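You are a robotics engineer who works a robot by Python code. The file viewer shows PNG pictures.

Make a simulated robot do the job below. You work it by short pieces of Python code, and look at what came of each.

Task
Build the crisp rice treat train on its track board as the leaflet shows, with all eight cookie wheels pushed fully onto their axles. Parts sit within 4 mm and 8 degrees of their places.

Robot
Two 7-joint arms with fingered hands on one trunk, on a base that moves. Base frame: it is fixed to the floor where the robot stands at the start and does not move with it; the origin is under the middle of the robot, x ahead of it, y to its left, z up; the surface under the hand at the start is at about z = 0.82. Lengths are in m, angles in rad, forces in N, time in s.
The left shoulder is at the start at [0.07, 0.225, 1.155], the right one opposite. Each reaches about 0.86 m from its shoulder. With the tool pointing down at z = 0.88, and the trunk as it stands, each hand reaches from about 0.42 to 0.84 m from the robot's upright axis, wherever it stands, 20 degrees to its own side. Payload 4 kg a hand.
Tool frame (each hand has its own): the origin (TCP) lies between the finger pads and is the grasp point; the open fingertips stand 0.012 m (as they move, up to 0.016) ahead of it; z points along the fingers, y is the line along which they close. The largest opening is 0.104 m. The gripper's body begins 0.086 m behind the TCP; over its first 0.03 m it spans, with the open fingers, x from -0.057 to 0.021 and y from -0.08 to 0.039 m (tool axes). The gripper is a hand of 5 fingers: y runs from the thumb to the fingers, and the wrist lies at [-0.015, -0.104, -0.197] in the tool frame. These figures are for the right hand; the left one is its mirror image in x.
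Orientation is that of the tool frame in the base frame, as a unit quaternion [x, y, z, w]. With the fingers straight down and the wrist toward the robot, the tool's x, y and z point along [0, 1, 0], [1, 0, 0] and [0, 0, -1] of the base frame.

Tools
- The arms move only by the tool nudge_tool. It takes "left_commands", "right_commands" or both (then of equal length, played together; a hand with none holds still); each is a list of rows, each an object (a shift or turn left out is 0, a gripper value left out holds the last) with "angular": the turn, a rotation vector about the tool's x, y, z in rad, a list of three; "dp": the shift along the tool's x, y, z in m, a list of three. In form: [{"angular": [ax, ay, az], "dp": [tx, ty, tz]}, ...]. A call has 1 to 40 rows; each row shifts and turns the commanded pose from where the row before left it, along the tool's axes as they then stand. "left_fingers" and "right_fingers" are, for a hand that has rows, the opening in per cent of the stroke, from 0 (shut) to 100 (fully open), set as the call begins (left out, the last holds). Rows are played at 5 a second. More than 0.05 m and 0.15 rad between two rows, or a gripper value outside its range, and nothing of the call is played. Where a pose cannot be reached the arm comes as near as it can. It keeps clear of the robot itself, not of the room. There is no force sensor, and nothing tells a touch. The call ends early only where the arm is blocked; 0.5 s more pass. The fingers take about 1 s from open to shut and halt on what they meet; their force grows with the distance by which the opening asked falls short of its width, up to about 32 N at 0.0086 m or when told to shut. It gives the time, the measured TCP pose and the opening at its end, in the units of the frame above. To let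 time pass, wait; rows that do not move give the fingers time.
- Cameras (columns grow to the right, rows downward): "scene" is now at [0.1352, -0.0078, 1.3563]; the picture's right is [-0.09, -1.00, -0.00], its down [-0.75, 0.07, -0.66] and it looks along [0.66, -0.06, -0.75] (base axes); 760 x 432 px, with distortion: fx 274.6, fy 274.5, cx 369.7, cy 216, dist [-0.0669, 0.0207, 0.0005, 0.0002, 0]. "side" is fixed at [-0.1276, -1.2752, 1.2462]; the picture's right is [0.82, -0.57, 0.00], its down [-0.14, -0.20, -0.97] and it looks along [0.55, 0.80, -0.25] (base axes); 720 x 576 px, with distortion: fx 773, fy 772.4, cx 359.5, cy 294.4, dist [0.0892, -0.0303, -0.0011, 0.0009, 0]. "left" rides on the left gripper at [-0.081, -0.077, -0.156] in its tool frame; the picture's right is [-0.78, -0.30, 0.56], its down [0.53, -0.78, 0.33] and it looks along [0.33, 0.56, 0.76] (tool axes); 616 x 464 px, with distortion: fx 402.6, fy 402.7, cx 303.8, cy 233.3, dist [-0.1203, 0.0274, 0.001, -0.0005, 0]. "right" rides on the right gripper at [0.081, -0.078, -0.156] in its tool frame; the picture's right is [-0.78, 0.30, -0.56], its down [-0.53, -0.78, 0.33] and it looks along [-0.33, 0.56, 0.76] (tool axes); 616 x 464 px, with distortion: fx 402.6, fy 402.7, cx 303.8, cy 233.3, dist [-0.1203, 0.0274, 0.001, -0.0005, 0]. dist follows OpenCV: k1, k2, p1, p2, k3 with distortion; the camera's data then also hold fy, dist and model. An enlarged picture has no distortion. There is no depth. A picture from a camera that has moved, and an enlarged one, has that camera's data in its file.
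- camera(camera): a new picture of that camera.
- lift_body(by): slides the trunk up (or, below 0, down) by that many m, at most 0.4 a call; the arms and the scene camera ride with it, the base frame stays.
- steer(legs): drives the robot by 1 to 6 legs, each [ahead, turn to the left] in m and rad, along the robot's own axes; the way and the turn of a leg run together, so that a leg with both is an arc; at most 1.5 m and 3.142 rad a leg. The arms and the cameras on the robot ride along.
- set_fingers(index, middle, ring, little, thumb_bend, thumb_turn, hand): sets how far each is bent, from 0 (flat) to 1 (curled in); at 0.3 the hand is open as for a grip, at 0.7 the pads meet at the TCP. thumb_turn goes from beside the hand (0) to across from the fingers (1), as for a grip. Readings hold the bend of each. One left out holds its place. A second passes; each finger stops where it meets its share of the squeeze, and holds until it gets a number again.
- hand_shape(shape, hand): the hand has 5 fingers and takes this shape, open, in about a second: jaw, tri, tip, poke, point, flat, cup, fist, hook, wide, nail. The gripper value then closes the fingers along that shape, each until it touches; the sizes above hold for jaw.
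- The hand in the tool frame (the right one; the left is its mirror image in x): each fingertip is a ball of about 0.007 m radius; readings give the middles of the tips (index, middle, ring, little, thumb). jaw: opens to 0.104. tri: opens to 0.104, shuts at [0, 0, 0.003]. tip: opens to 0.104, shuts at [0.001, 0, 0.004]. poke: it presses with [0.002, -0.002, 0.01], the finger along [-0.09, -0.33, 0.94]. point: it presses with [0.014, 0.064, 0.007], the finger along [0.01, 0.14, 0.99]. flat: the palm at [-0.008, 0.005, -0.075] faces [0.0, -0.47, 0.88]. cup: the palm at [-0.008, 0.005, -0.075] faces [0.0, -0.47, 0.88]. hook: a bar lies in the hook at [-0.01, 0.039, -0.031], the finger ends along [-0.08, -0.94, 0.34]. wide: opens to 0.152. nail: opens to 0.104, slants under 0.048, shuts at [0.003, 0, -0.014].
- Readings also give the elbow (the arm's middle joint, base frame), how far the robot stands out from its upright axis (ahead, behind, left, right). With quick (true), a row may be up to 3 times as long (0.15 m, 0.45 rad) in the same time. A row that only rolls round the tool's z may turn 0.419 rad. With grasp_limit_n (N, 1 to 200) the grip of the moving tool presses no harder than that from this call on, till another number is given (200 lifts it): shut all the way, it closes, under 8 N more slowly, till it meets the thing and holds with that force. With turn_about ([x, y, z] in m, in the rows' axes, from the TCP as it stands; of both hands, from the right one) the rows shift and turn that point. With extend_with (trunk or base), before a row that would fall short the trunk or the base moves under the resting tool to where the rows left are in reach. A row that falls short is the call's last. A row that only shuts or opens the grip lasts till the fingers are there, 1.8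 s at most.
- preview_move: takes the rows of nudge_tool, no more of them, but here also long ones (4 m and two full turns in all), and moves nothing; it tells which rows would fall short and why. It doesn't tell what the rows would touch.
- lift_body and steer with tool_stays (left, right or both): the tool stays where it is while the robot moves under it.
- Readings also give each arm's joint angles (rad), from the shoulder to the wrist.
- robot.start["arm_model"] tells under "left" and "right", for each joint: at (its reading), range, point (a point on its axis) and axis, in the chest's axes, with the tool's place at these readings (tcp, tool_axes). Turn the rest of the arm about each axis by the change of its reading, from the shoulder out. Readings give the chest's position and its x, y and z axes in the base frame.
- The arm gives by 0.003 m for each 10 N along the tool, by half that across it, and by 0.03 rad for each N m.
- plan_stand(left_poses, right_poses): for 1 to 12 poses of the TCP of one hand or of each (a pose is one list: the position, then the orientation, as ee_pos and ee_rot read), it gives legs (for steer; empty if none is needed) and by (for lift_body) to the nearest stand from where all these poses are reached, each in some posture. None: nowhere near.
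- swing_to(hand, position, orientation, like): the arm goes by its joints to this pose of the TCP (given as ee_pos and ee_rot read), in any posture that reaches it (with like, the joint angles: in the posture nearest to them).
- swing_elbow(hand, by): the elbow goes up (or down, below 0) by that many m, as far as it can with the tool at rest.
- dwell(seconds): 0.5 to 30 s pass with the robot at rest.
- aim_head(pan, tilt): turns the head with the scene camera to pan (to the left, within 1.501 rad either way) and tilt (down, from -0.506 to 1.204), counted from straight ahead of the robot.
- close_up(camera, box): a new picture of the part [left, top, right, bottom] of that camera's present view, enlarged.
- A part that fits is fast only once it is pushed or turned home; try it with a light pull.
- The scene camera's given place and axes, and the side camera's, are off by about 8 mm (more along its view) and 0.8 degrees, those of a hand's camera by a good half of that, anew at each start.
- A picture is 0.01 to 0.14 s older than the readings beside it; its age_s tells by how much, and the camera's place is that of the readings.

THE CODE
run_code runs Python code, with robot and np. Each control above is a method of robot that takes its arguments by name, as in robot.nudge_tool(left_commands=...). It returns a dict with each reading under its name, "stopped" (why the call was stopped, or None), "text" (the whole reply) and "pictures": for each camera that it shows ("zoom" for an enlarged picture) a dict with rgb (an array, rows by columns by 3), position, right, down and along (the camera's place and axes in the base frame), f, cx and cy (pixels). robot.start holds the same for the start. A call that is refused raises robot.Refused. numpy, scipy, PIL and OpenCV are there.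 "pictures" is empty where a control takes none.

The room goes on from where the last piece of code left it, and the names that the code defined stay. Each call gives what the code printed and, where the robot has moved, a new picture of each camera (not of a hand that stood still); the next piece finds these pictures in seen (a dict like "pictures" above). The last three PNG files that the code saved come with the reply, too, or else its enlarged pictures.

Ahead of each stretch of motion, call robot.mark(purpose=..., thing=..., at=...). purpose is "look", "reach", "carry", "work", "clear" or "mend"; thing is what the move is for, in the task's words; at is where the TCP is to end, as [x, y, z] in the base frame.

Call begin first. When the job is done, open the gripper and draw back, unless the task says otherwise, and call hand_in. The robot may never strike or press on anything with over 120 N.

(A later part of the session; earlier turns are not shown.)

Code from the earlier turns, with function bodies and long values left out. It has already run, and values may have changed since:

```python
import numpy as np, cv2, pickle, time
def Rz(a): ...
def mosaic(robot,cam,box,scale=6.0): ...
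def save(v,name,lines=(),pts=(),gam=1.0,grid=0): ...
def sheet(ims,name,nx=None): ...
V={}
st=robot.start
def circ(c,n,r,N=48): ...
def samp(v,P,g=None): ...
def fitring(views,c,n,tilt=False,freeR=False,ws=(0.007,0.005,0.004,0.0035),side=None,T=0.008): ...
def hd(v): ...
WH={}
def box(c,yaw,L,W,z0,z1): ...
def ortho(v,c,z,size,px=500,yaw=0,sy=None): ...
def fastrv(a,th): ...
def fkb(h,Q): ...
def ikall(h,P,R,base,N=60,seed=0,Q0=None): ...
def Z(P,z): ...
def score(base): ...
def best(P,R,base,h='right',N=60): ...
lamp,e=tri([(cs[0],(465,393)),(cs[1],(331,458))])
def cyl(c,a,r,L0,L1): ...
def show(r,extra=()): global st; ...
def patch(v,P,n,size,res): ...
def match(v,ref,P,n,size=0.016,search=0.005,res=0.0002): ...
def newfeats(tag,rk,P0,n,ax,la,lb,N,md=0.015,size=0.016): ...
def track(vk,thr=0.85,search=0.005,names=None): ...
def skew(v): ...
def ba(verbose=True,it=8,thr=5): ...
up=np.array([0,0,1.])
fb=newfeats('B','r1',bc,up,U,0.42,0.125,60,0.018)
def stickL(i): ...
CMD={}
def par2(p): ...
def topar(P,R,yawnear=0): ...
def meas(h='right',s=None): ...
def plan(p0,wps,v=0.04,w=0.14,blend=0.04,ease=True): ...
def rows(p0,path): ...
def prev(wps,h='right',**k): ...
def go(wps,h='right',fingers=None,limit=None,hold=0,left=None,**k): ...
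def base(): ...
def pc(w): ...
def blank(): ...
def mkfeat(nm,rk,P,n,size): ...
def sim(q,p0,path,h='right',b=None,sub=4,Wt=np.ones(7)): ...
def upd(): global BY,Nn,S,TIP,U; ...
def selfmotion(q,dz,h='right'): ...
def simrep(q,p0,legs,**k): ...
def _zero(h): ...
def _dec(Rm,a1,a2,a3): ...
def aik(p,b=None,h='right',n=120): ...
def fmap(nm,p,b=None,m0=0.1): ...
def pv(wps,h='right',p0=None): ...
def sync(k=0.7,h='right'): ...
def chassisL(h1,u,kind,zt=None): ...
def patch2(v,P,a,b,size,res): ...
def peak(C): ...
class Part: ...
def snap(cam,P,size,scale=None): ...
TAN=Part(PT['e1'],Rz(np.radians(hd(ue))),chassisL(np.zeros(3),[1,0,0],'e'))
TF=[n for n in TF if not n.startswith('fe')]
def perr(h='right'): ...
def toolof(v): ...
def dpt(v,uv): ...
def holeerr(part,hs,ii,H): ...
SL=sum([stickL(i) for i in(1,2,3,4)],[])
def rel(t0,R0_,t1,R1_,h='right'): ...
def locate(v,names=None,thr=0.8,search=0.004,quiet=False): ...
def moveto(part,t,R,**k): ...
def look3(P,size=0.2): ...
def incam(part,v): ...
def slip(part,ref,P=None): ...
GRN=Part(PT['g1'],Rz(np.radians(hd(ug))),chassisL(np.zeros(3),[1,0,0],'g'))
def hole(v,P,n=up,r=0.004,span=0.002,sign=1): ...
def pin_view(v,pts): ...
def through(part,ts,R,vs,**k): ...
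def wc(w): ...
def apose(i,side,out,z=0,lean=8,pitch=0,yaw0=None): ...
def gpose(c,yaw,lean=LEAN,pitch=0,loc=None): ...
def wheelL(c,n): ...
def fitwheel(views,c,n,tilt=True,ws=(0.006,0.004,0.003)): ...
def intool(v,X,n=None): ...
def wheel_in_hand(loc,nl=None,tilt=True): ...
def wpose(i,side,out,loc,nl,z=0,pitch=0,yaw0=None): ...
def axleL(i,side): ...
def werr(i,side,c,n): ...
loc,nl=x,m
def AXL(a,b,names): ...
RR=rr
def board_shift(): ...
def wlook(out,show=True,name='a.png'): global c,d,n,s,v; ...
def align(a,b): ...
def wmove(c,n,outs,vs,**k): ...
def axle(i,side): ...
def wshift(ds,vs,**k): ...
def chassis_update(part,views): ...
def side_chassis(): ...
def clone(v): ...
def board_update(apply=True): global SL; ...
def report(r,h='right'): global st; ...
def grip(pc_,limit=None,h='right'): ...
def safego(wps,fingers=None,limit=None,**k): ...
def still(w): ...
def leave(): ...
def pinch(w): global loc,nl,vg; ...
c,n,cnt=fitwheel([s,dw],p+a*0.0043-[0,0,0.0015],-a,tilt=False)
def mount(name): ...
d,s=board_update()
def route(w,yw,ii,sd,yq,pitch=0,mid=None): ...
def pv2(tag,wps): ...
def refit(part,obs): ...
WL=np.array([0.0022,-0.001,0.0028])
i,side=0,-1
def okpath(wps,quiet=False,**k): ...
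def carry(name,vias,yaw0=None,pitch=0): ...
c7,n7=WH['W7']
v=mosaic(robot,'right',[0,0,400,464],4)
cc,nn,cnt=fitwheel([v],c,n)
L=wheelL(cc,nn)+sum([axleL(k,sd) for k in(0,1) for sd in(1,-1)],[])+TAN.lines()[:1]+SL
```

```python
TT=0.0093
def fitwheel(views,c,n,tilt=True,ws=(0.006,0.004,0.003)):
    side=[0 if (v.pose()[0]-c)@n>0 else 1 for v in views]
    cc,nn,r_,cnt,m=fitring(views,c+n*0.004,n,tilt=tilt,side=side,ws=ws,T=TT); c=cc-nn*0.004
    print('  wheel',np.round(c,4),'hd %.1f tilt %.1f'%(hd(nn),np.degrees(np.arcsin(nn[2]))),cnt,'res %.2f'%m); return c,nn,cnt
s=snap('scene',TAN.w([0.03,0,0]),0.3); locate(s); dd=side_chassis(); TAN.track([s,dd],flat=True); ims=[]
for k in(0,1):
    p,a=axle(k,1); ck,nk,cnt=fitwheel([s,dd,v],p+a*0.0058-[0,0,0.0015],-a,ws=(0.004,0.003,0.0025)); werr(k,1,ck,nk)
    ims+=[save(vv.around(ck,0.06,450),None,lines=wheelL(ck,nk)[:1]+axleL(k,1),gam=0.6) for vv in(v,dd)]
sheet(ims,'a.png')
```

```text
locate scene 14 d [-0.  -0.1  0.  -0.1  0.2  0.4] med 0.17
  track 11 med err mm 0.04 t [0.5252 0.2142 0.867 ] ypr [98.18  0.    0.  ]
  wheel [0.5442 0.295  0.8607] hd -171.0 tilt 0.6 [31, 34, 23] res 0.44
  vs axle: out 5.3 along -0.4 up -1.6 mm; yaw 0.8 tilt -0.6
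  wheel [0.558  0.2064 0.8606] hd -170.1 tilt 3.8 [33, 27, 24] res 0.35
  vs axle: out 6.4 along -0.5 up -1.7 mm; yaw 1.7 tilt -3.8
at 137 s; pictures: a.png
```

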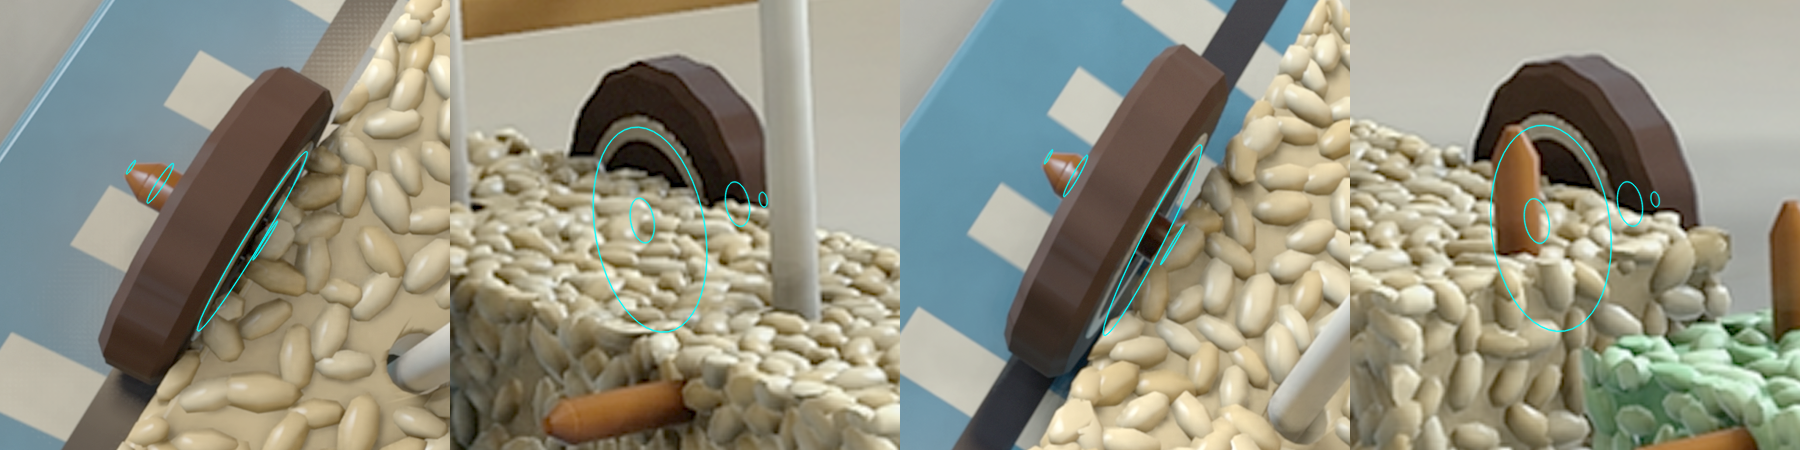

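```python
def wlook(out,show=True,name='a.png',ws=(0.006,0.004,0.003)):
    global v,s,d,c,n
    p,a=axle(i,side); part=[TAN,TAN,GRN,GRN][i]
    v=mosaic(robot,'right',[0,0,380,464],3.5); locate(v,fb,quiet=True); s=snap('scene',part.w([0.03,0,0]),0.3); locate(s,quiet=True); d=side_chassis()
    t0,R0_=part.t.copy(),part.R.copy(); k=part.track([s,d],flat=True,searches=(0.003,0.001))
    if k<5: part.t,part.R=t0,R0_
    p,a=axle(i,side); vs=[v,s] if side>0 else [v,d]
    c,n,cnt=fitwheel(vs,p+a*out-[0,0,0.001],-a,ws=ws); e=werr(i,side,c,n); x,m=intool(v,c,n); print('  in tool',np.round(x*1e3,1),np.round(m,3)); L=wheelL(c,n)[:1]+axleL(i,side)
    if show: sheet([save(vv.around(c+n*0.004,0.08,450),None,lines=L+([circ(c+n*(0.004-TT),n,RR)] if vv is d else []),gam=0.6) for vv in vs],name)
    return e
def wmove(c,n,outs,vs,dz=-0.0005,**k):
    p,a=axle(i,side); D=align(n*np.sign(n@a),a)
    return go([[*rel(c,np.eye(3),p+a*o+[0,0,dz],D),vv] for o,vv in zip(outs,vs)],blend=0.001,ease=False,**k)
def mount(name):
    e=wlook(0.026); assert abs(e[1])<0.004 and abs(e[2])<0.004 and e[0]>0.0235
    robot.mark(purpose='work',thing=name,at=(CMD['right'][:3]-axle(i,side)[1]*0.023).tolist())
    wmove(c,n,[0.0238,0.013],[0.002,0.003])
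    e=wlook(0.013); assert abs(e[0]-0.013)<0.002 and abs(e[1])<0.0025 and abs(e[2])<0.003
    wmove(c,n,[0.0032],[0.002],dz=-0.001)
    return wlook(0.005)
mount('cookie wheel 3')
```

```text
track 11 med err mm 0.04 t [0.5252 0.2142 0.867 ] ypr [98.18  0.    0.  ]
  wheel [0.4642 0.2834 0.8593] hd 8.5 tilt 0.3 [56, 63] res 0.22
  vs axle: out 25.6 along -0.9 up -3.0 mm; yaw 0.3 tilt -0.3
  in tool [ 1.8 -0.5  3.5] [ 0.997 -0.003  0.073]
t138.3  [0.4748 0.2826 0.865 ] err [ 1.8  0.2 -1.2] rot 0.1 w 0.0403 q [ 1.3  0.6 -1.7  1.3  1.5 -1.7 -2.8] m0.17
  track 7 med err mm 0.04 t [0.5252 0.2141 0.867 ] ypr [98.13  0.    0.  ]
  wheel [0.4778 0.2841 0.8619] hd 8.1 tilt -0.0 [45, 63] res 0.17
  vs axle: out 12.0 along 0.5 up -0.5 mm; yaw 0.0 tilt 0.0
  in tool [ 1.8 -0.5  3.6] [ 0.997 -0.004  0.079]
t139.7  [0.4827 0.2844 0.8656] err [ 1.1  0.  -0. ] rot 0.1 w 0.0403 q [ 1.3  0.6 -1.7  1.3  1.4 -1.7 -2.9] m0.15
  track 5 med err mm 0.01 t [0.5277 0.2147 0.867 ] ypr [99.5  0.   0. ]
  wheel [0.4846 0.2853 0.8617] hd 9.0 tilt 0.0 [14, 64] res 0.17
  vs axle: out 5.8 along 0.1 up -0.7 mm; yaw -0.5 tilt -0.0
  in tool [ 1.3 -0.4  3.6] [ 0.996 -0.019  0.082]
at 142 s; pictures: scene, right, side, a.png
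```

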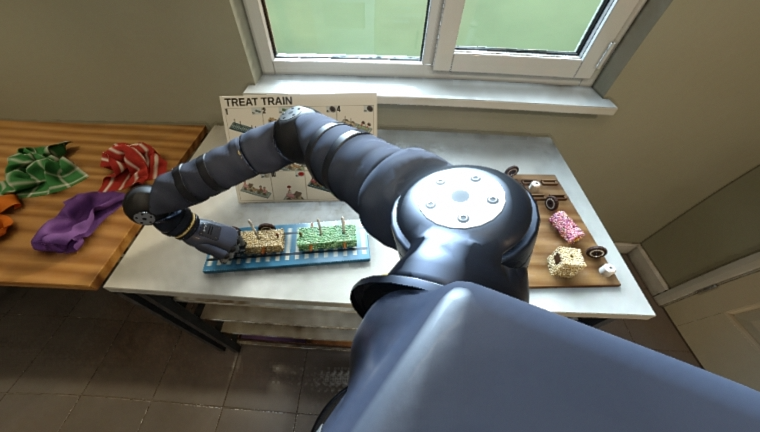

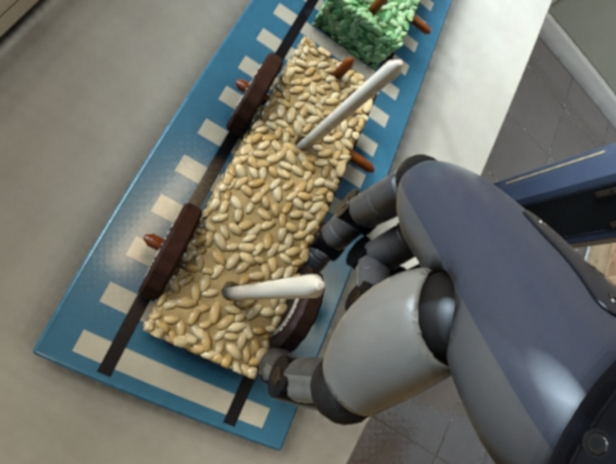

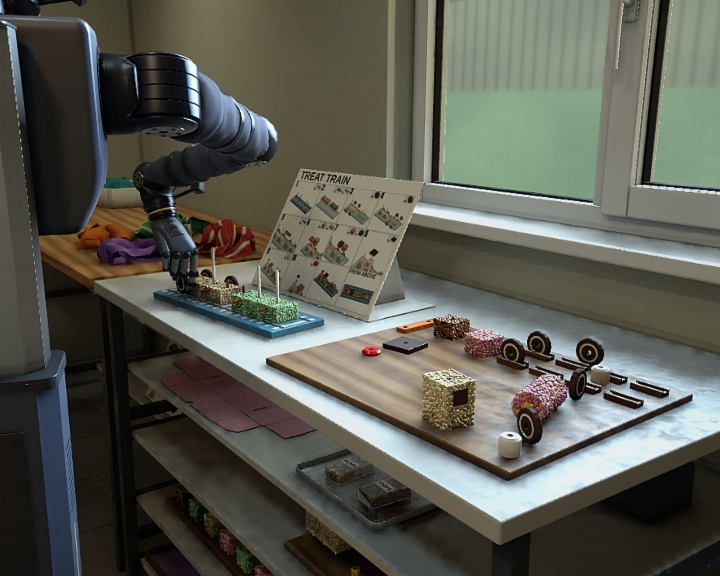

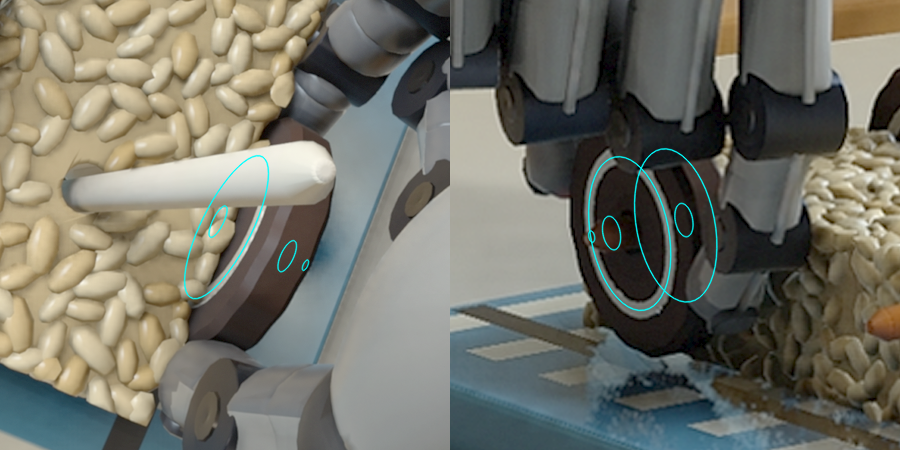

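```python
def go(wps,h='right',fingers=None,limit=None,pre=0,**k):
    path=[CMD[h].copy()]*pre+plan(CMD[h],wps,**k); kw={}
    while path:
        part,path=path[:40],path[40:]; kw[h+'_commands']=rows(CMD[h],part)
        if fingers is not None: kw[h+'_fingers']=float(fingers)
        if limit is not None: kw['grasp_limit_n']=limit
        r=robot.nudge_tool(**kw); CMD[h]=part[-1].copy(); report(r,h); kw={}
        if r['stopped']: break
    return r
def press(name,e0,x0):
    """from the rim pinch: let go, step outside the wheel, and press its face home"""
    robot.mark(purpose='work',thing=name,at=(CMD['right'][:3]+axle(i,side)[1]*0.007).tolist())
    wshift([0.0142-x0],[0.006],fingers=pc(0.051),pre=1)
    e=wlook(e0,show=False); x,m=intool(v,c,n); assert x[0]>0.0122 and e[0]<0.009
    wshift([-((x[0]-0.0117)+max(e[0]-0.0049,0)+0.0018)],[0.002],fingers=pc(0.022),pre=1)
    return wlook(0.005)
x,m=intool(v,c,n); press('cookie wheel 3',0.0058,x[0]); print(st['right_fingertips'][0],st['right_fingertips'][4])
```

```text
t144.1  [0.4703 0.283  0.8651] err [ 1.4  0.8 -0.5] rot 0.2 w 0.0514 q [ 1.3  0.6 -1.7  1.3  1.5 -1.7 -2.8] m0.18
  track 8 med err mm 0.04 t [0.5276 0.2146 0.867 ] ypr [99.42  0.    0.  ]
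  wheel [0.4842 0.2857 0.8604] hd 8.8 tilt 0.4 [13, 28] res 0.13
  vs axle: out 6.2 along -0.4 up -1.9 mm; yaw -0.6 tilt -0.4
  in tool [13.3 -0.3  5.1] [ 0.998 -0.02   0.066]
t148.1  [0.474  0.2824 0.8652] err [ 0.5 -0.6 -0.4] rot 0.3 w 0.0223 q [ 1.3  0.6 -1.7  1.3  1.5 -1.7 -2.8] m0.16
  track 8 med err mm 0.03 t [0.5273 0.2147 0.867 ] ypr [99.26  0.    0.  ]
  wheel [0.4849 0.2868 0.8617] hd 10.1 tilt -1.1 [8, 15] res 0.24
  vs axle: out 5.3 along -1.2 up -0.6 mm; yaw 0.9 tilt 1.1
  in tool [10.5 -1.7  3.9] [ 0.995 -0.033  0.098]
[-0.0005, 0.0166, 0.0037] [-0.0014, -0.0194, 0.0031]
at 149 s; pictures: scene, right, side, a.png
```

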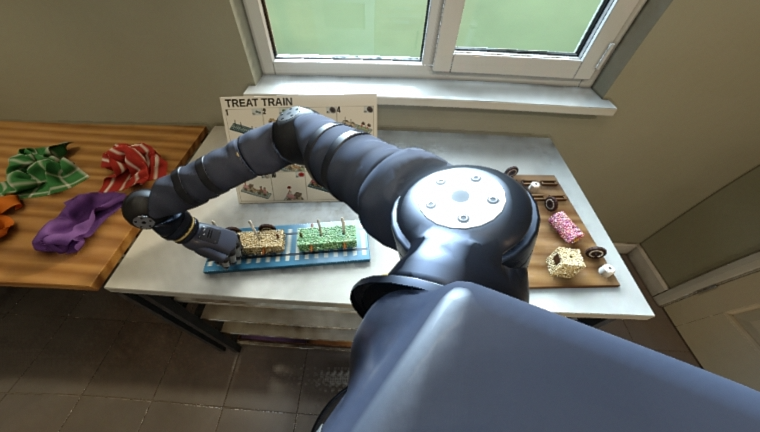

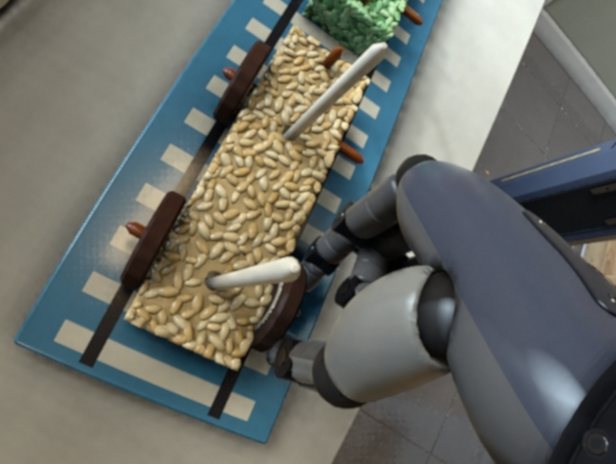

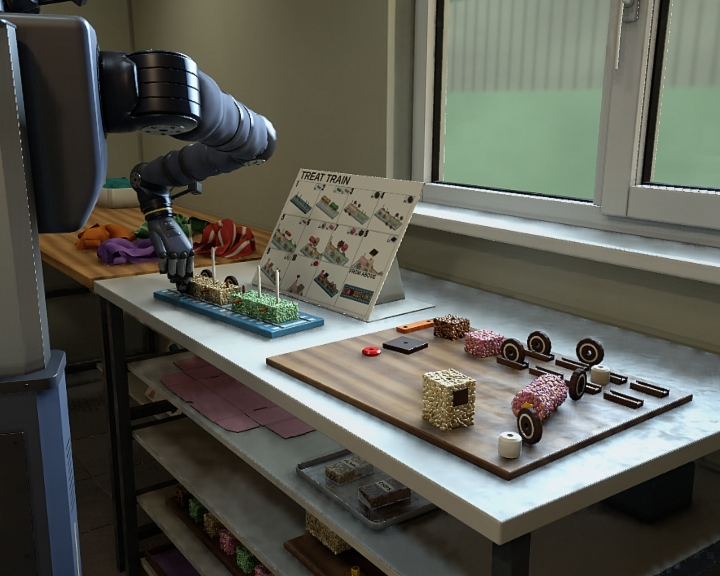

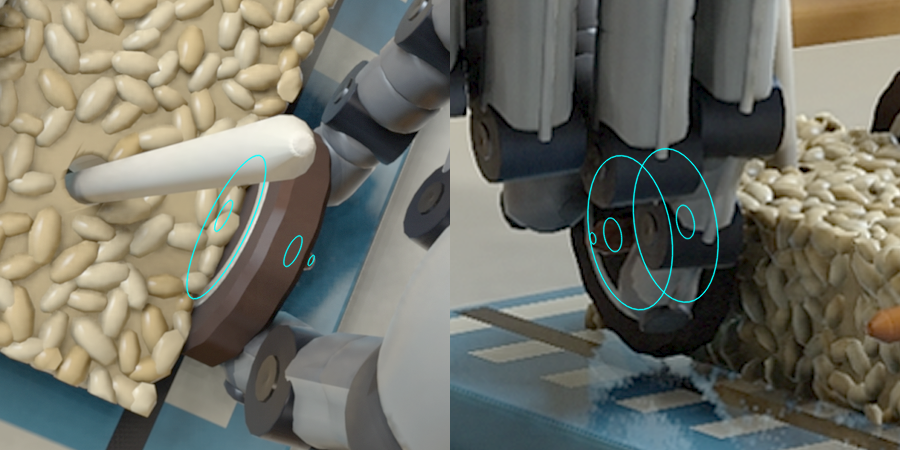

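```python
Pb=np.array([0.66,-0.59,0.856]); st_=mosaic(robot,'scene',[520,170,620,270],6); locate(st_,TF,0.7,quiet=False); V['s6t']=st_
cs=[V[k].around(np.array([0.62,-0.60,0.855]),0.11,600) for k in('s0','r0','d0')]
BO=dict(lamp=lamp+[0.0003,0.0008,0.0012],hd=21.5,L=0.079,r=0.023)
def boilerL():
    a=Rz(np.radians(BO['hd']))[:,0]; return cyl(BO['lamp'],a,BO['r'],0.001,BO['L'])+[circ(BO['lamp'],a,0.008)]
g=gpose(wc('W7'),hd(WH['W7'][1])-90); P,R=par2(g)
FT=[circ(P+R@[0,y,0.003],up,r_) for y,r_ in((0.0345,0.007),(-0.036,0.0085))]
sheet([save(V[k].around(Pb,0.17,660),None,lines=boilerL()+[(f,(255,0,255)) for f in FT],grid=100,gam=0.8) for k in('s0','s6t','d0')],'a.png')
```

```text
locate scene 4 d [-0.1  0.  -0.   0.   0.   0.1] med 0.07
at 149 s; pictures: a.png
```

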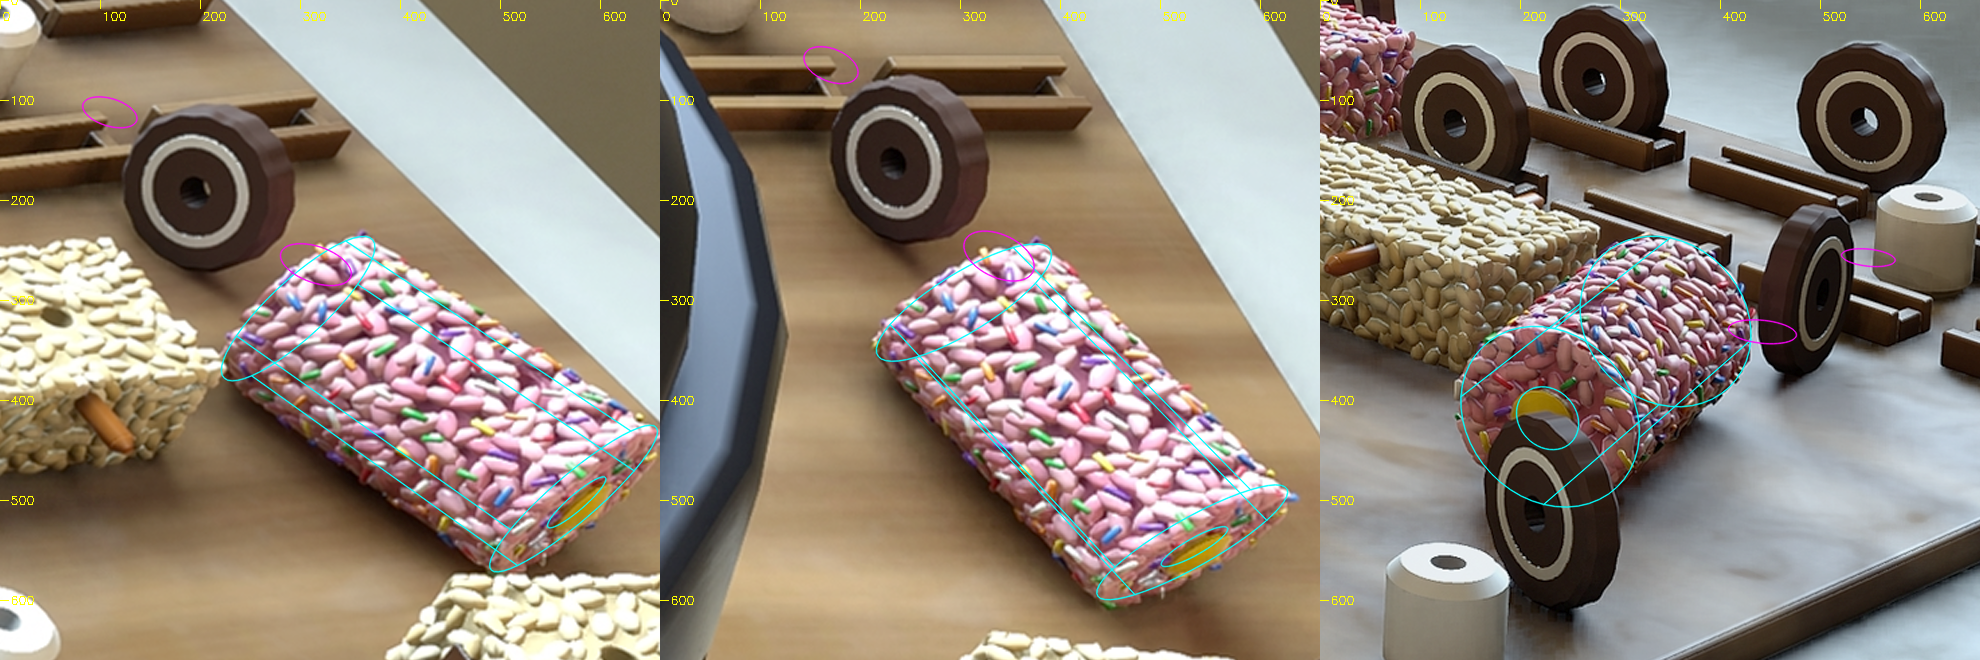

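```python
def leave2():
    a=axle(i,side)[1]; c0=CMD['right'].copy()
    return [[*(c0[:3]+a*0.008),*c0[3:],0.007],[*(c0[:3]+a*0.014+[0,0,0.04]),*c0[3:],0.02],[*Z(c0[:3]+a*0.025,0.985),*c0[3:],0.04]]
def firstok(options,**k):
    for j,o in enumerate(options):
        if okpath(o,**k): print('route',j); return o
    raise AssertionError('no route')
def pinch(w,hover=None,WLg=None):
    global loc,nl,vg
    WLg=WL if WLg is None else WLg
    if hover:
        P,R=par2(CMD['right']); exp=WLg+R.T@[0,0,-hover]; v,c,n,x,m,cnt=wheel_in_hand(exp,tilt=False); assert cnt>25
        e=R@(x-exp); assert np.abs(e).max()<0.005; e[2]=np.clip(e[2],-0.001,0.001)
        go([[*(P+e*[1,1,0]-[0,0,0.006]),*CMD['right'][3:],0.005],[*(P+e-[0,0,hover]),*CMD['right'][3:],0.009]],blend=0.002)
    v,c,n,x,m,cnt=wheel_in_hand(WLg,tilt=False); assert cnt>25
    e=x-WLg; assert np.abs(e).max()<0.005
    if abs(e[0])>0.0009 or abs(e[2])>0.002:
        P,R=par2(CMD['right']); go([[*(P+R@(e*[1,0,1])),*CMD['right'][3:]]])
    grip(0,10); vg,c,n,loc,nl,cnt=wheel_in_hand(WL); save(vg.around(c,0.08,400),'a.png',lines=wheelL(c,n),gam=0.7)
    assert cnt>25 and 0.035<st['right_width']<0.045
cc,nn,_,cnt,m_=fitring([V['s0'],V['d0']],*WH['W7'],side=[0,1],T=TT); WH['W7']=(cc,nn)
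w='W7'; assert still(w); W=wc(w); WLg=np.array([0.0022,-0.0017,0.0028]); g=gpose(W,hd(WH[w][1])-90,loc=WLg); print(g); blank()
robot.mark(purpose='reach',thing='cookie wheel 4',at=g[:3])
end=[[*g[:2],0.96,*g[3:]],[*g[:2],g[2]+0.034,*g[3:],0.02]]
o=firstok([leave2()+via+end+[g] for via in([[0.52,0.17,1.005,205,4,10],[0.64,-0.1,0.99,110,4,3]],[[0.52,0.2,1.005,185,4,10],[0.66,-0.1,0.99,90,4,0]])],v=0.045,blend=0.03)
safego(o[:-1],fingers=pc(0.0505),v=0.045,blend=0.03); print(st['right_fingertips'][0],st['right_fingertips'][4])
pinch(w,0.034,WLg)
```

```text
still? W7 (array([ 0., -0.,  0.]), 1.0)
[np.float64(0.7217054019114528), np.float64(-0.5915320932180981), np.float64(0.8574995795886289), np.float64(17.406195213381565), 4, 0]
route 0
t157.6  [ 0.7226 -0.5913  0.8967] err [ 0.9  0.2 -2.8] rot 0.2 w 0.0523 q [ 1.7  2.5 -2.1  0.7  2.5 -1.  -1.2] m0.05
t158.6  [ 0.7227 -0.5908  0.8904] err [ 1.   0.7 -1.1] rot 0.2 w 0.0523 q [ 1.8  2.5 -2.1  0.7  2.5 -1.  -1.2] m0.05
[0.0005, 0.0327, 0.0031] [0.0001, -0.0329, 0.0031]
  wheel [ 0.7183 -0.5896  0.8554] hd 107.7 tilt 0.1 [60] res 0.29
  in tool mm [-1.4 -3.9 34.1] axis [ 0.998 -0.003  0.07 ]
t164.5  [ 0.7207 -0.5916  0.8576] err [ 0.7  2.  -0.9] rot 0.2 w 0.0522 q [ 1.9  2.5 -2.1  0.6  2.4 -1.  -1.3] m0.08
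  wheel [ 0.719  -0.5905  0.8552] hd 107.6 tilt 0.0 [66] res 0.33
  in tool mm [ 2.8 -1.3  1.5] axis [ 0.998 -0.002  0.07 ]
t170.1  [ 0.7208 -0.5916  0.858 ] err [ 0.8  2.  -0.5] rot 0.2 w 0.0406 q [ 1.9  2.5 -2.1  0.6  2.4 -1.  -1.3] m0.08
  wheel [ 0.7189 -0.5907  0.8569] hd 107.3 tilt -1.0 [64] res 0.32
  in tool mm [ 2.7 -1.6 -0.3] axis [0.996 0.002 0.087]
at 174 s; pictures: scene, right, side, z.png, a.png
```

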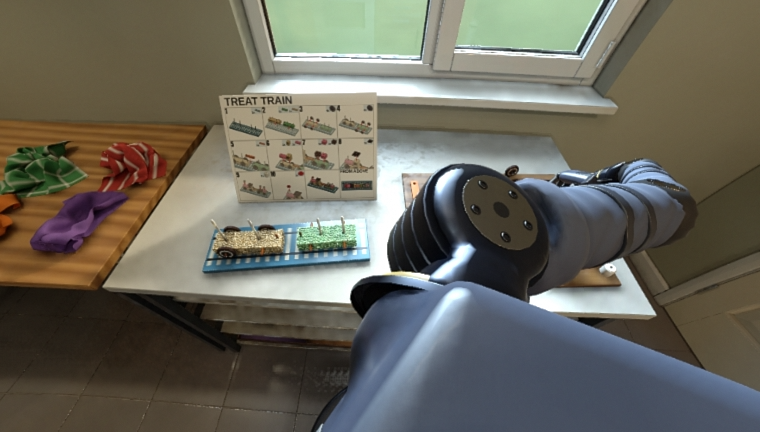

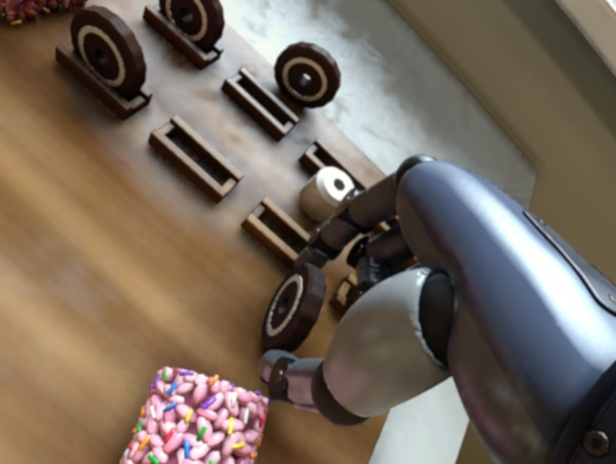

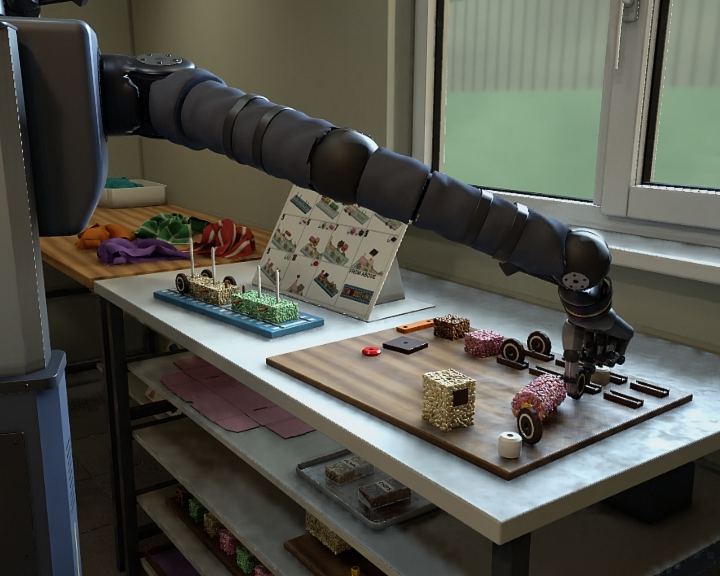

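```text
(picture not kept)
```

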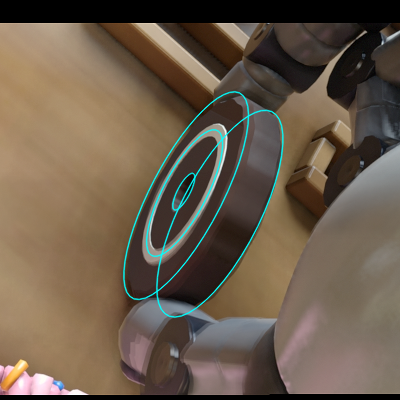

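```python
d,s=board_update(); TAN.track([s,side_chassis()],flat=True)
dw=snap('side',axle(0,-1)[0],0.07); p,a=axle(0,-1); ck,nk,cnt=fitwheel([s,dw],p+a*0.0055-[0,0,0.0015],-a); werr(0,-1,ck,nk)
i,side=1,-1
carry('cookie wheel 4',[[[0.64,-0.1,0.99,110,4,3],[0.53,0.13,1.005,195,4,10]],[[0.66,-0.1,0.99,80,4,3],[0.54,0.15,1.005,175,4,10]],[[0.68,-0.3,0.99,60,4,0],[0.62,0.0,0.99,100,4,3],[0.52,0.18,1.005,180,4,10]],[[0.6,-0.12,0.99,150,4,7.5]]],279,15)
mount('cookie wheel 4')
```

```text
board moved: stick1 [-0.  0.  0.] stick4 [-0.   0.1  0. ] 30
  track 16 med err mm 0.03 t [0.525  0.2144 0.867 ] ypr [97.9  0.   0. ]
  wheel [0.4847 0.287  0.8604] hd 8.1 tilt -0.1 [69, 71] res 0.16
  vs axle: out 5.0 along -0.7 up -1.9 mm; yaw 0.2 tilt 0.1
PREVIEW 23 : row 5, 6, 7, 8, 9, 10, 11, 12, 13, 14, 15, 16, 17, 18, 19, 20, 21, 22, 23 (row 5: joint 2, 6 at its end (1 is at the shoulder); short by 0.07
PREVIEW 23 : row 5, 6, 7, 8, 9, 10, 11, 12, 13, 14, 15, 16, 17, 18, 19, 20, 21, 22, 23 (row 5: joint 2, 6 at its end (1 is at the shoulder); short by 0.03
[True, False, False, True]
t200.5  [0.4692 0.1918 0.8847] err [ 1.3 -0.2 -0.4] rot 0.5 w 0.0402 q [ 1.3  0.8 -1.6  1.7  1.4 -1.7 -2.6] m0.30
t201.8  [0.473  0.1928 0.8615] err [0.1 0.1 0.1] rot 0.3 w 0.0402 q [ 1.3  0.8 -1.7  1.7  1.4 -1.7 -2.7] m0.34
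few matches 0
  wheel [0.4772 0.1935 0.8622] hd 7.7 tilt 1.1 [56, 57] res 0.19
  vs axle: out 25.3 along 0.5 up -0.1 mm; yaw -0.2 tilt -1.1
  in tool [ 2.9 -0.6  0.3] [ 0.998 -0.004  0.068]
t222.6  [0.4845 0.1955 0.8599] err [-0.3 -0.1 -1.2] rot 0.1 w 0.0402 q [ 1.3  0.8 -1.7  1.7  1.4 -1.7 -2.7] m0.29
few matches 1
  wheel [0.4885 0.196  0.8602] hd 8.0 tilt 0.4 [56, 58] res 1.30
  vs axle: out 13.7 along -0.2 up -2.2 mm; yaw 0.1 tilt -0.4
  in tool [ 2.8 -0.6  0.5] [ 0.998 -0.002  0.064]
t245.7  [0.4956 0.1966 0.8624] err [ 0.4 -0.6  0.1] rot 0.1 w 0.04 q [ 1.3  0.8 -1.7  1.6  1.4 -1.7 -2.8] m0.25
  track 3 med err mm 0.01 t [0.527  0.2146 0.867 ] ypr [99.32  0.    0.  ]
  wheel [0.4986 0.1973 0.8618] hd 9.5 tilt -0.9 [21, 58] res 0.16
  vs axle: out 3.5 along 0.2 up -0.6 mm; yaw 1.6 tilt 0.9
  in tool [ 2.  -0.7  0.2] [ 0.996 -0.023  0.082]
at 246 s; pictures: scene, right, side, z.png, a.png
```

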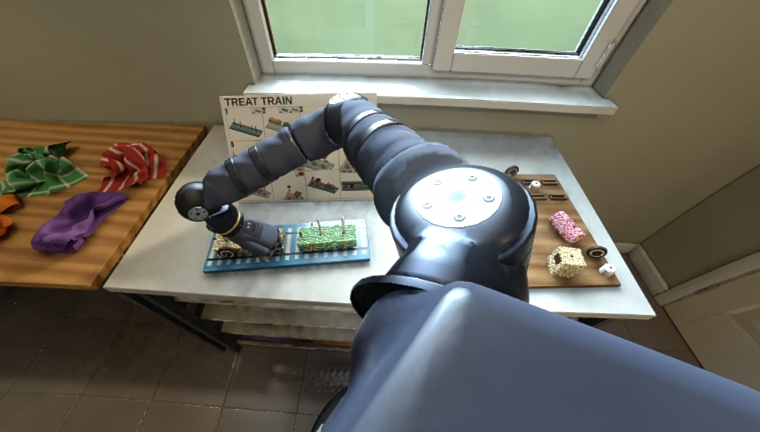

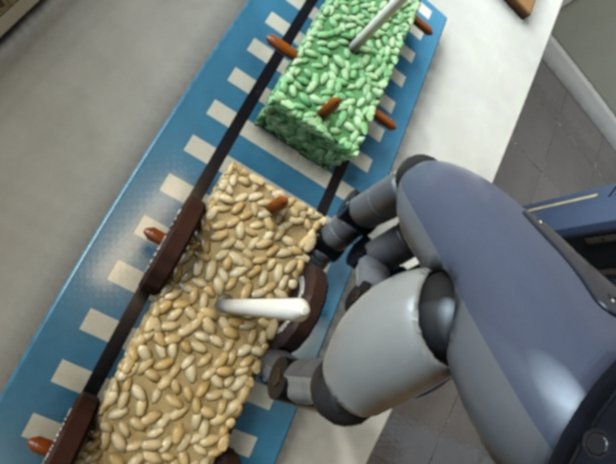

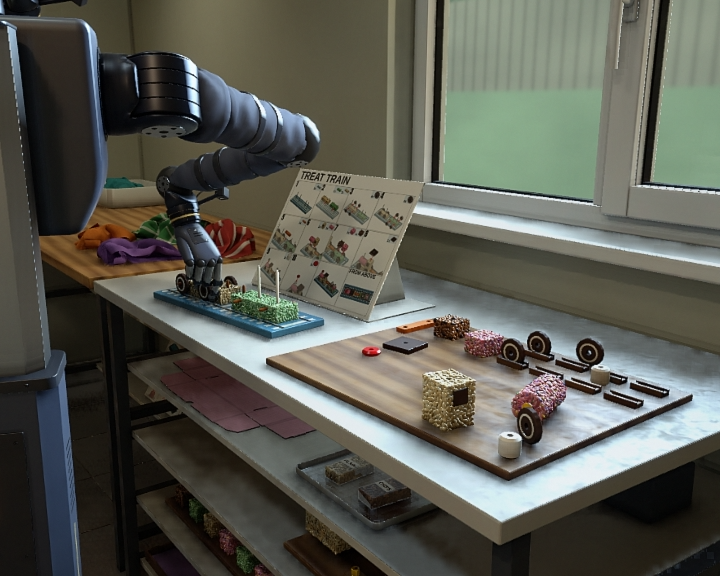

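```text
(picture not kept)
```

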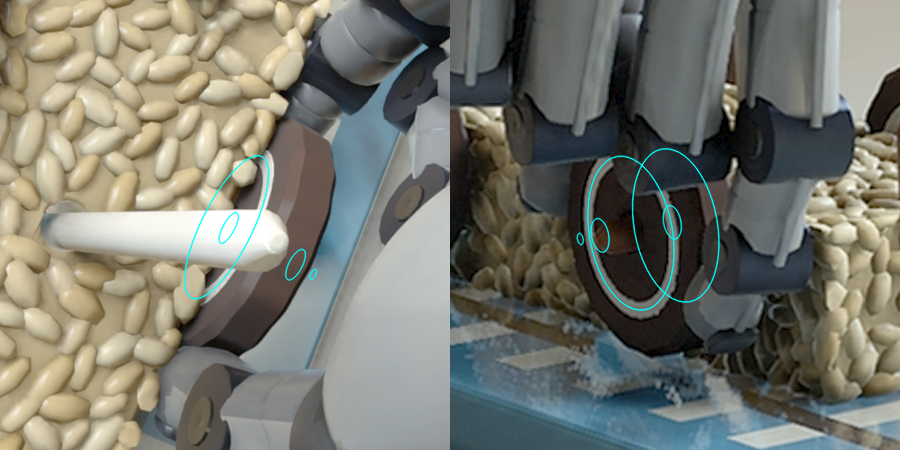

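```python
tt,RR_=TAN.t.copy(),TAN.R.copy(); TAN.t=np.array([0.5252,0.2142,TAN.t[2]]); TAN.R=Rz(np.radians(98.18))
TAN.learn(V['r8'],[(x,y,0.0006) for x in(0.02,0.035,0.05,0.065,0.1) for y in(-0.013,0.002)]+[(-0.015,-0.013,0.0006),(-0.03,-0.013,0.0006),(0.004,-0.015,0.0006)]); TAN.t,TAN.R=tt,RR_
GRN.learn(v,[(x,y,0.0006) for x in(-0.036,-0.022,-0.012) for y in(-0.013,0.0,0.013)]+[(0.005,0.015,0.0006),(0.02,0.014,0.0006)])
def wlook(out,show=True,name='a.png',ws=(0.006,0.004,0.003)):
    global v,s,d,c,n
    part=[TAN,TAN,GRN,GRN][i]
    v=mosaic(robot,'right',[0,0,380,464],3); locate(v,fb,quiet=True); d=side_chassis(); s=None; vs=[v,d]
    if side>0: s=snap('scene',part.w([0.03,0,0]),0.26); locate(s,quiet=True); vs=[v,s]
    t0,R0_=part.t.copy(),part.R.copy(); k=part.track([s,d] if side>0 else [v,d],flat=True,searches=(0.003,0.001))
    if k<5: part.t,part.R=t0,R0_
    p,a=axle(i,side)
    c,n,cnt=fitwheel(vs,p+a*out-[0,0,0.001],-a,ws=ws); e=werr(i,side,c,n); x,m=intool(v,c,n); print('  in tool',np.round(x*1e3,1),np.round(m,3)); L=wheelL(c,n)[:1]+axleL(i,side)
    if show: sheet([save(vv.around(c+n*0.004,0.08,450),None,lines=L+([circ(c+n*(0.004-TT),n,RR)] if vv is d else []),gam=0.6) for vv in vs],name)
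    return e
e=wlook(0.005,show=False); x,m=intool(v,c,n); press('cookie wheel 4',e[0],x[0]); print(st['right_fingertips'][0],st['right_fingertips'][4])
p,a=axle(1,1); ck,nk,cnt=fitwheel([v],p+a*0.006-[0,0,0.0016],-a,ws=(0.004,0.003)); werr(1,1,ck,nk)
save(v.around(TAN.w([0.03,0,0]),0.17,800),'b.png',lines=sum([axleL(k,1) for k in(0,1)],[])+TAN.lines()[:1],gam=0.6)
```

```text
track 21 med err mm 0.13 t [0.5272 0.2148 0.867 ] ypr [99.75  0.    0.  ]
  wheel [0.4986 0.1973 0.8618] hd 9.5 tilt -0.9 [21, 58] res 0.17
  vs axle: out 6.2 along -0.6 up -0.6 mm; yaw -0.3 tilt 0.9
  in tool [ 1.9 -0.6  0.3] [ 0.996 -0.024  0.081]
t248.2  [0.4858 0.1969 0.8617] err [ 2.6  1.8 -0.6] rot 0.1 w 0.0508 q [ 1.2  0.8 -1.6  1.7  1.4 -1.7 -2.7] m0.28
  track 21 med err mm 0.10 t [0.5274 0.2148 0.867 ] ypr [99.47  0.    0.  ]
  wheel [0.4987 0.197  0.8605] hd 7.7 tilt -0.4 [15, 26] res 0.12
  vs axle: out 6.2 along -0.1 up -1.8 mm; yaw -1.8 tilt 0.4
  in tool [12.9  0.7  1.6] [0.998 0.004 0.066]
t251.0  [0.4888 0.1954 0.8621] err [ 1.4 -0.4 -0.2] rot 0.1 w 0.0196 q [ 1.2  0.8 -1.6  1.7  1.4 -1.7 -2.7] m0.27
  track 22 med err mm 0.10 t [0.5274 0.215  0.867 ] ypr [99.52  0.    0.  ]
  wheel [0.5001 0.1936 0.8595] hd 16.1 tilt -0.9 [19, 17] res 0.76
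  vs axle: out 5.4 along 3.6 up -2.8 mm; yaw 6.6 tilt 0.9
  in tool [11.1  3.9  2.2] [ 0.984 -0.135  0.113]
[0.0007, 0.0175, 0.0046] [-0.0009, -0.0194, 0.0034]
  wheel [0.5601 0.2073 0.8607] hd -170.5 tilt 0.0 [0] res 0.00
  vs axle: out 6.0 along -0.0 up -1.6 mm; yaw 0.0 tilt -0.0
at 251 s; pictures: scene, right, side, a.png, b.png
```

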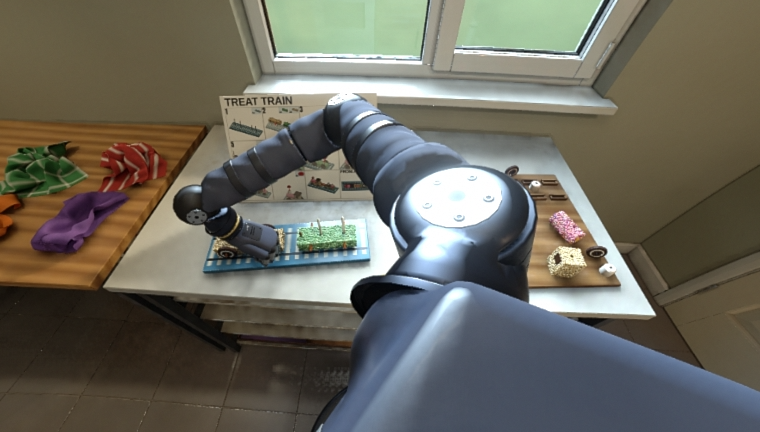

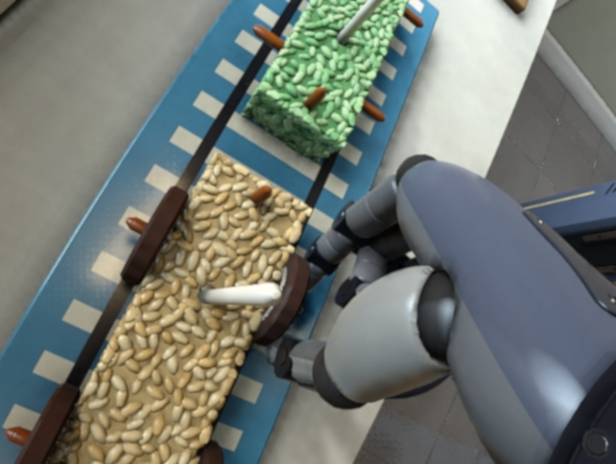

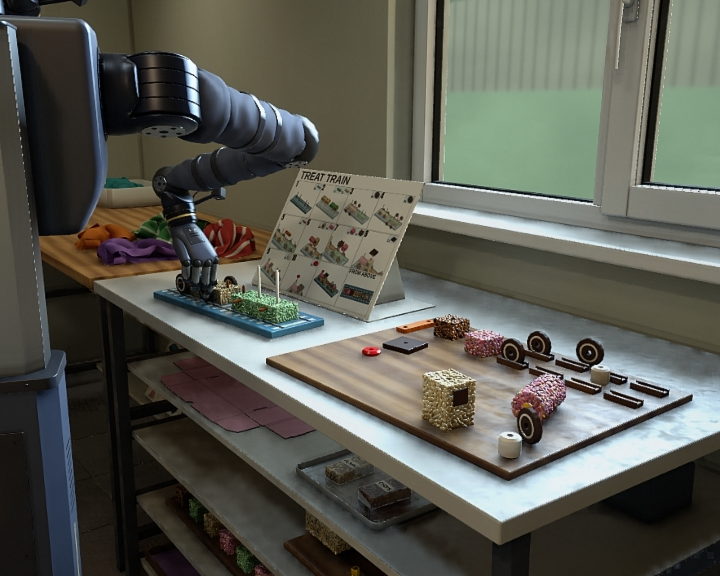

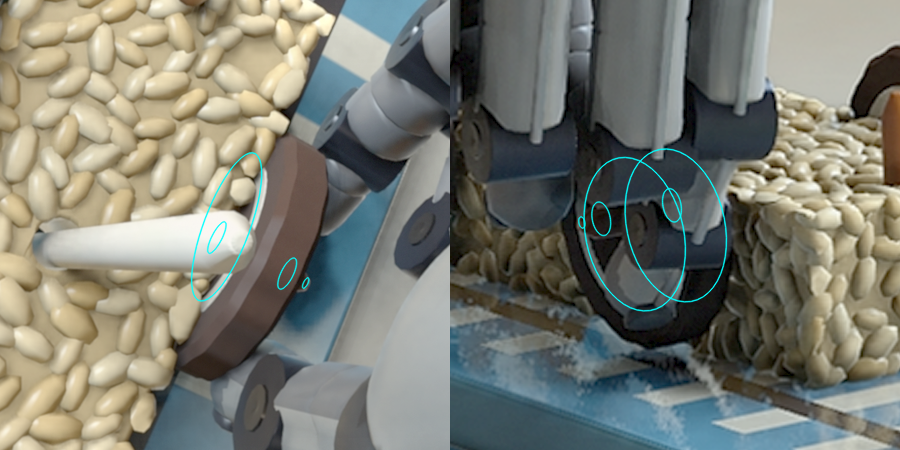

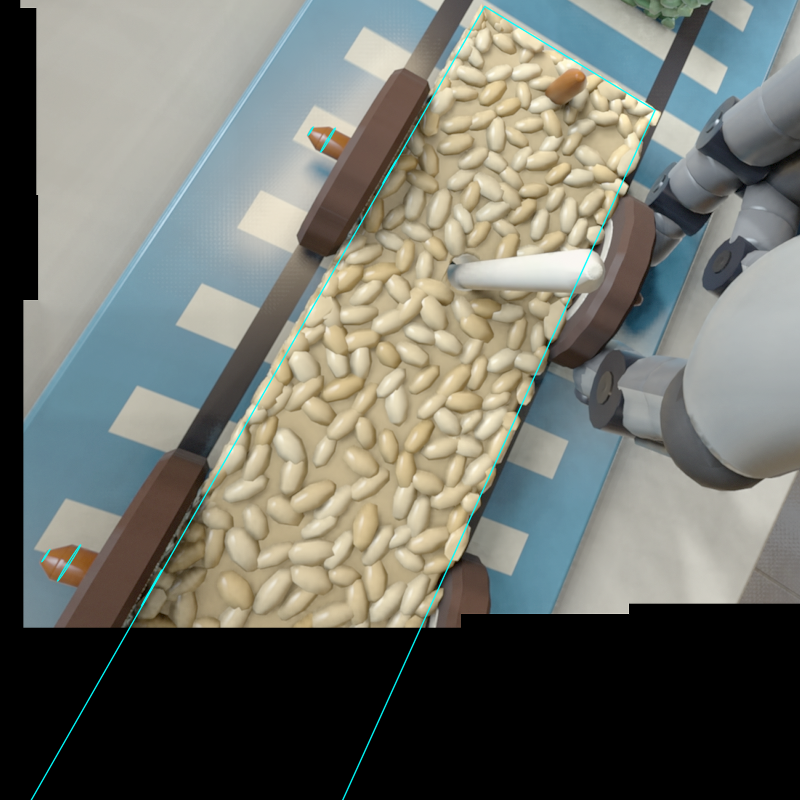

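```python
def gapview(v,k,sd,out=0.005,px=600):
    p,a=axle(k,sd); c_=p+a*(out+0.00065)-[0,0,0.0017]
    return save(v.around(c_+[0,0,0.008],0.05,px),None,lines=[circ(c_+a*0.004,a,0.0222),circ(c_-a*0.004,a,0.0222),(circ(c_-a*0.00465,a,RR),(255,0,255))],gam=0.6)
v6=mosaic(robot,'right',[0,0,380,464],5); locate(v6,fb); TAN.track([v6,side_chassis()],flat=True); dw=snap('side',axle(1,1)[0],0.07)
sheet([gapview(v6,1,1),gapview(v6,1,-1),gapview(dw,1,1)],'a.png')
```

```text
locate right 15 d [ 1.  -0.7 -0.1 -1.   0.2  0.8] med 0.69
  track 21 med err mm 0.11 t [0.5274 0.2149 0.867 ] ypr [99.52  0.    0.  ]
at 251 s; pictures: a.png
```

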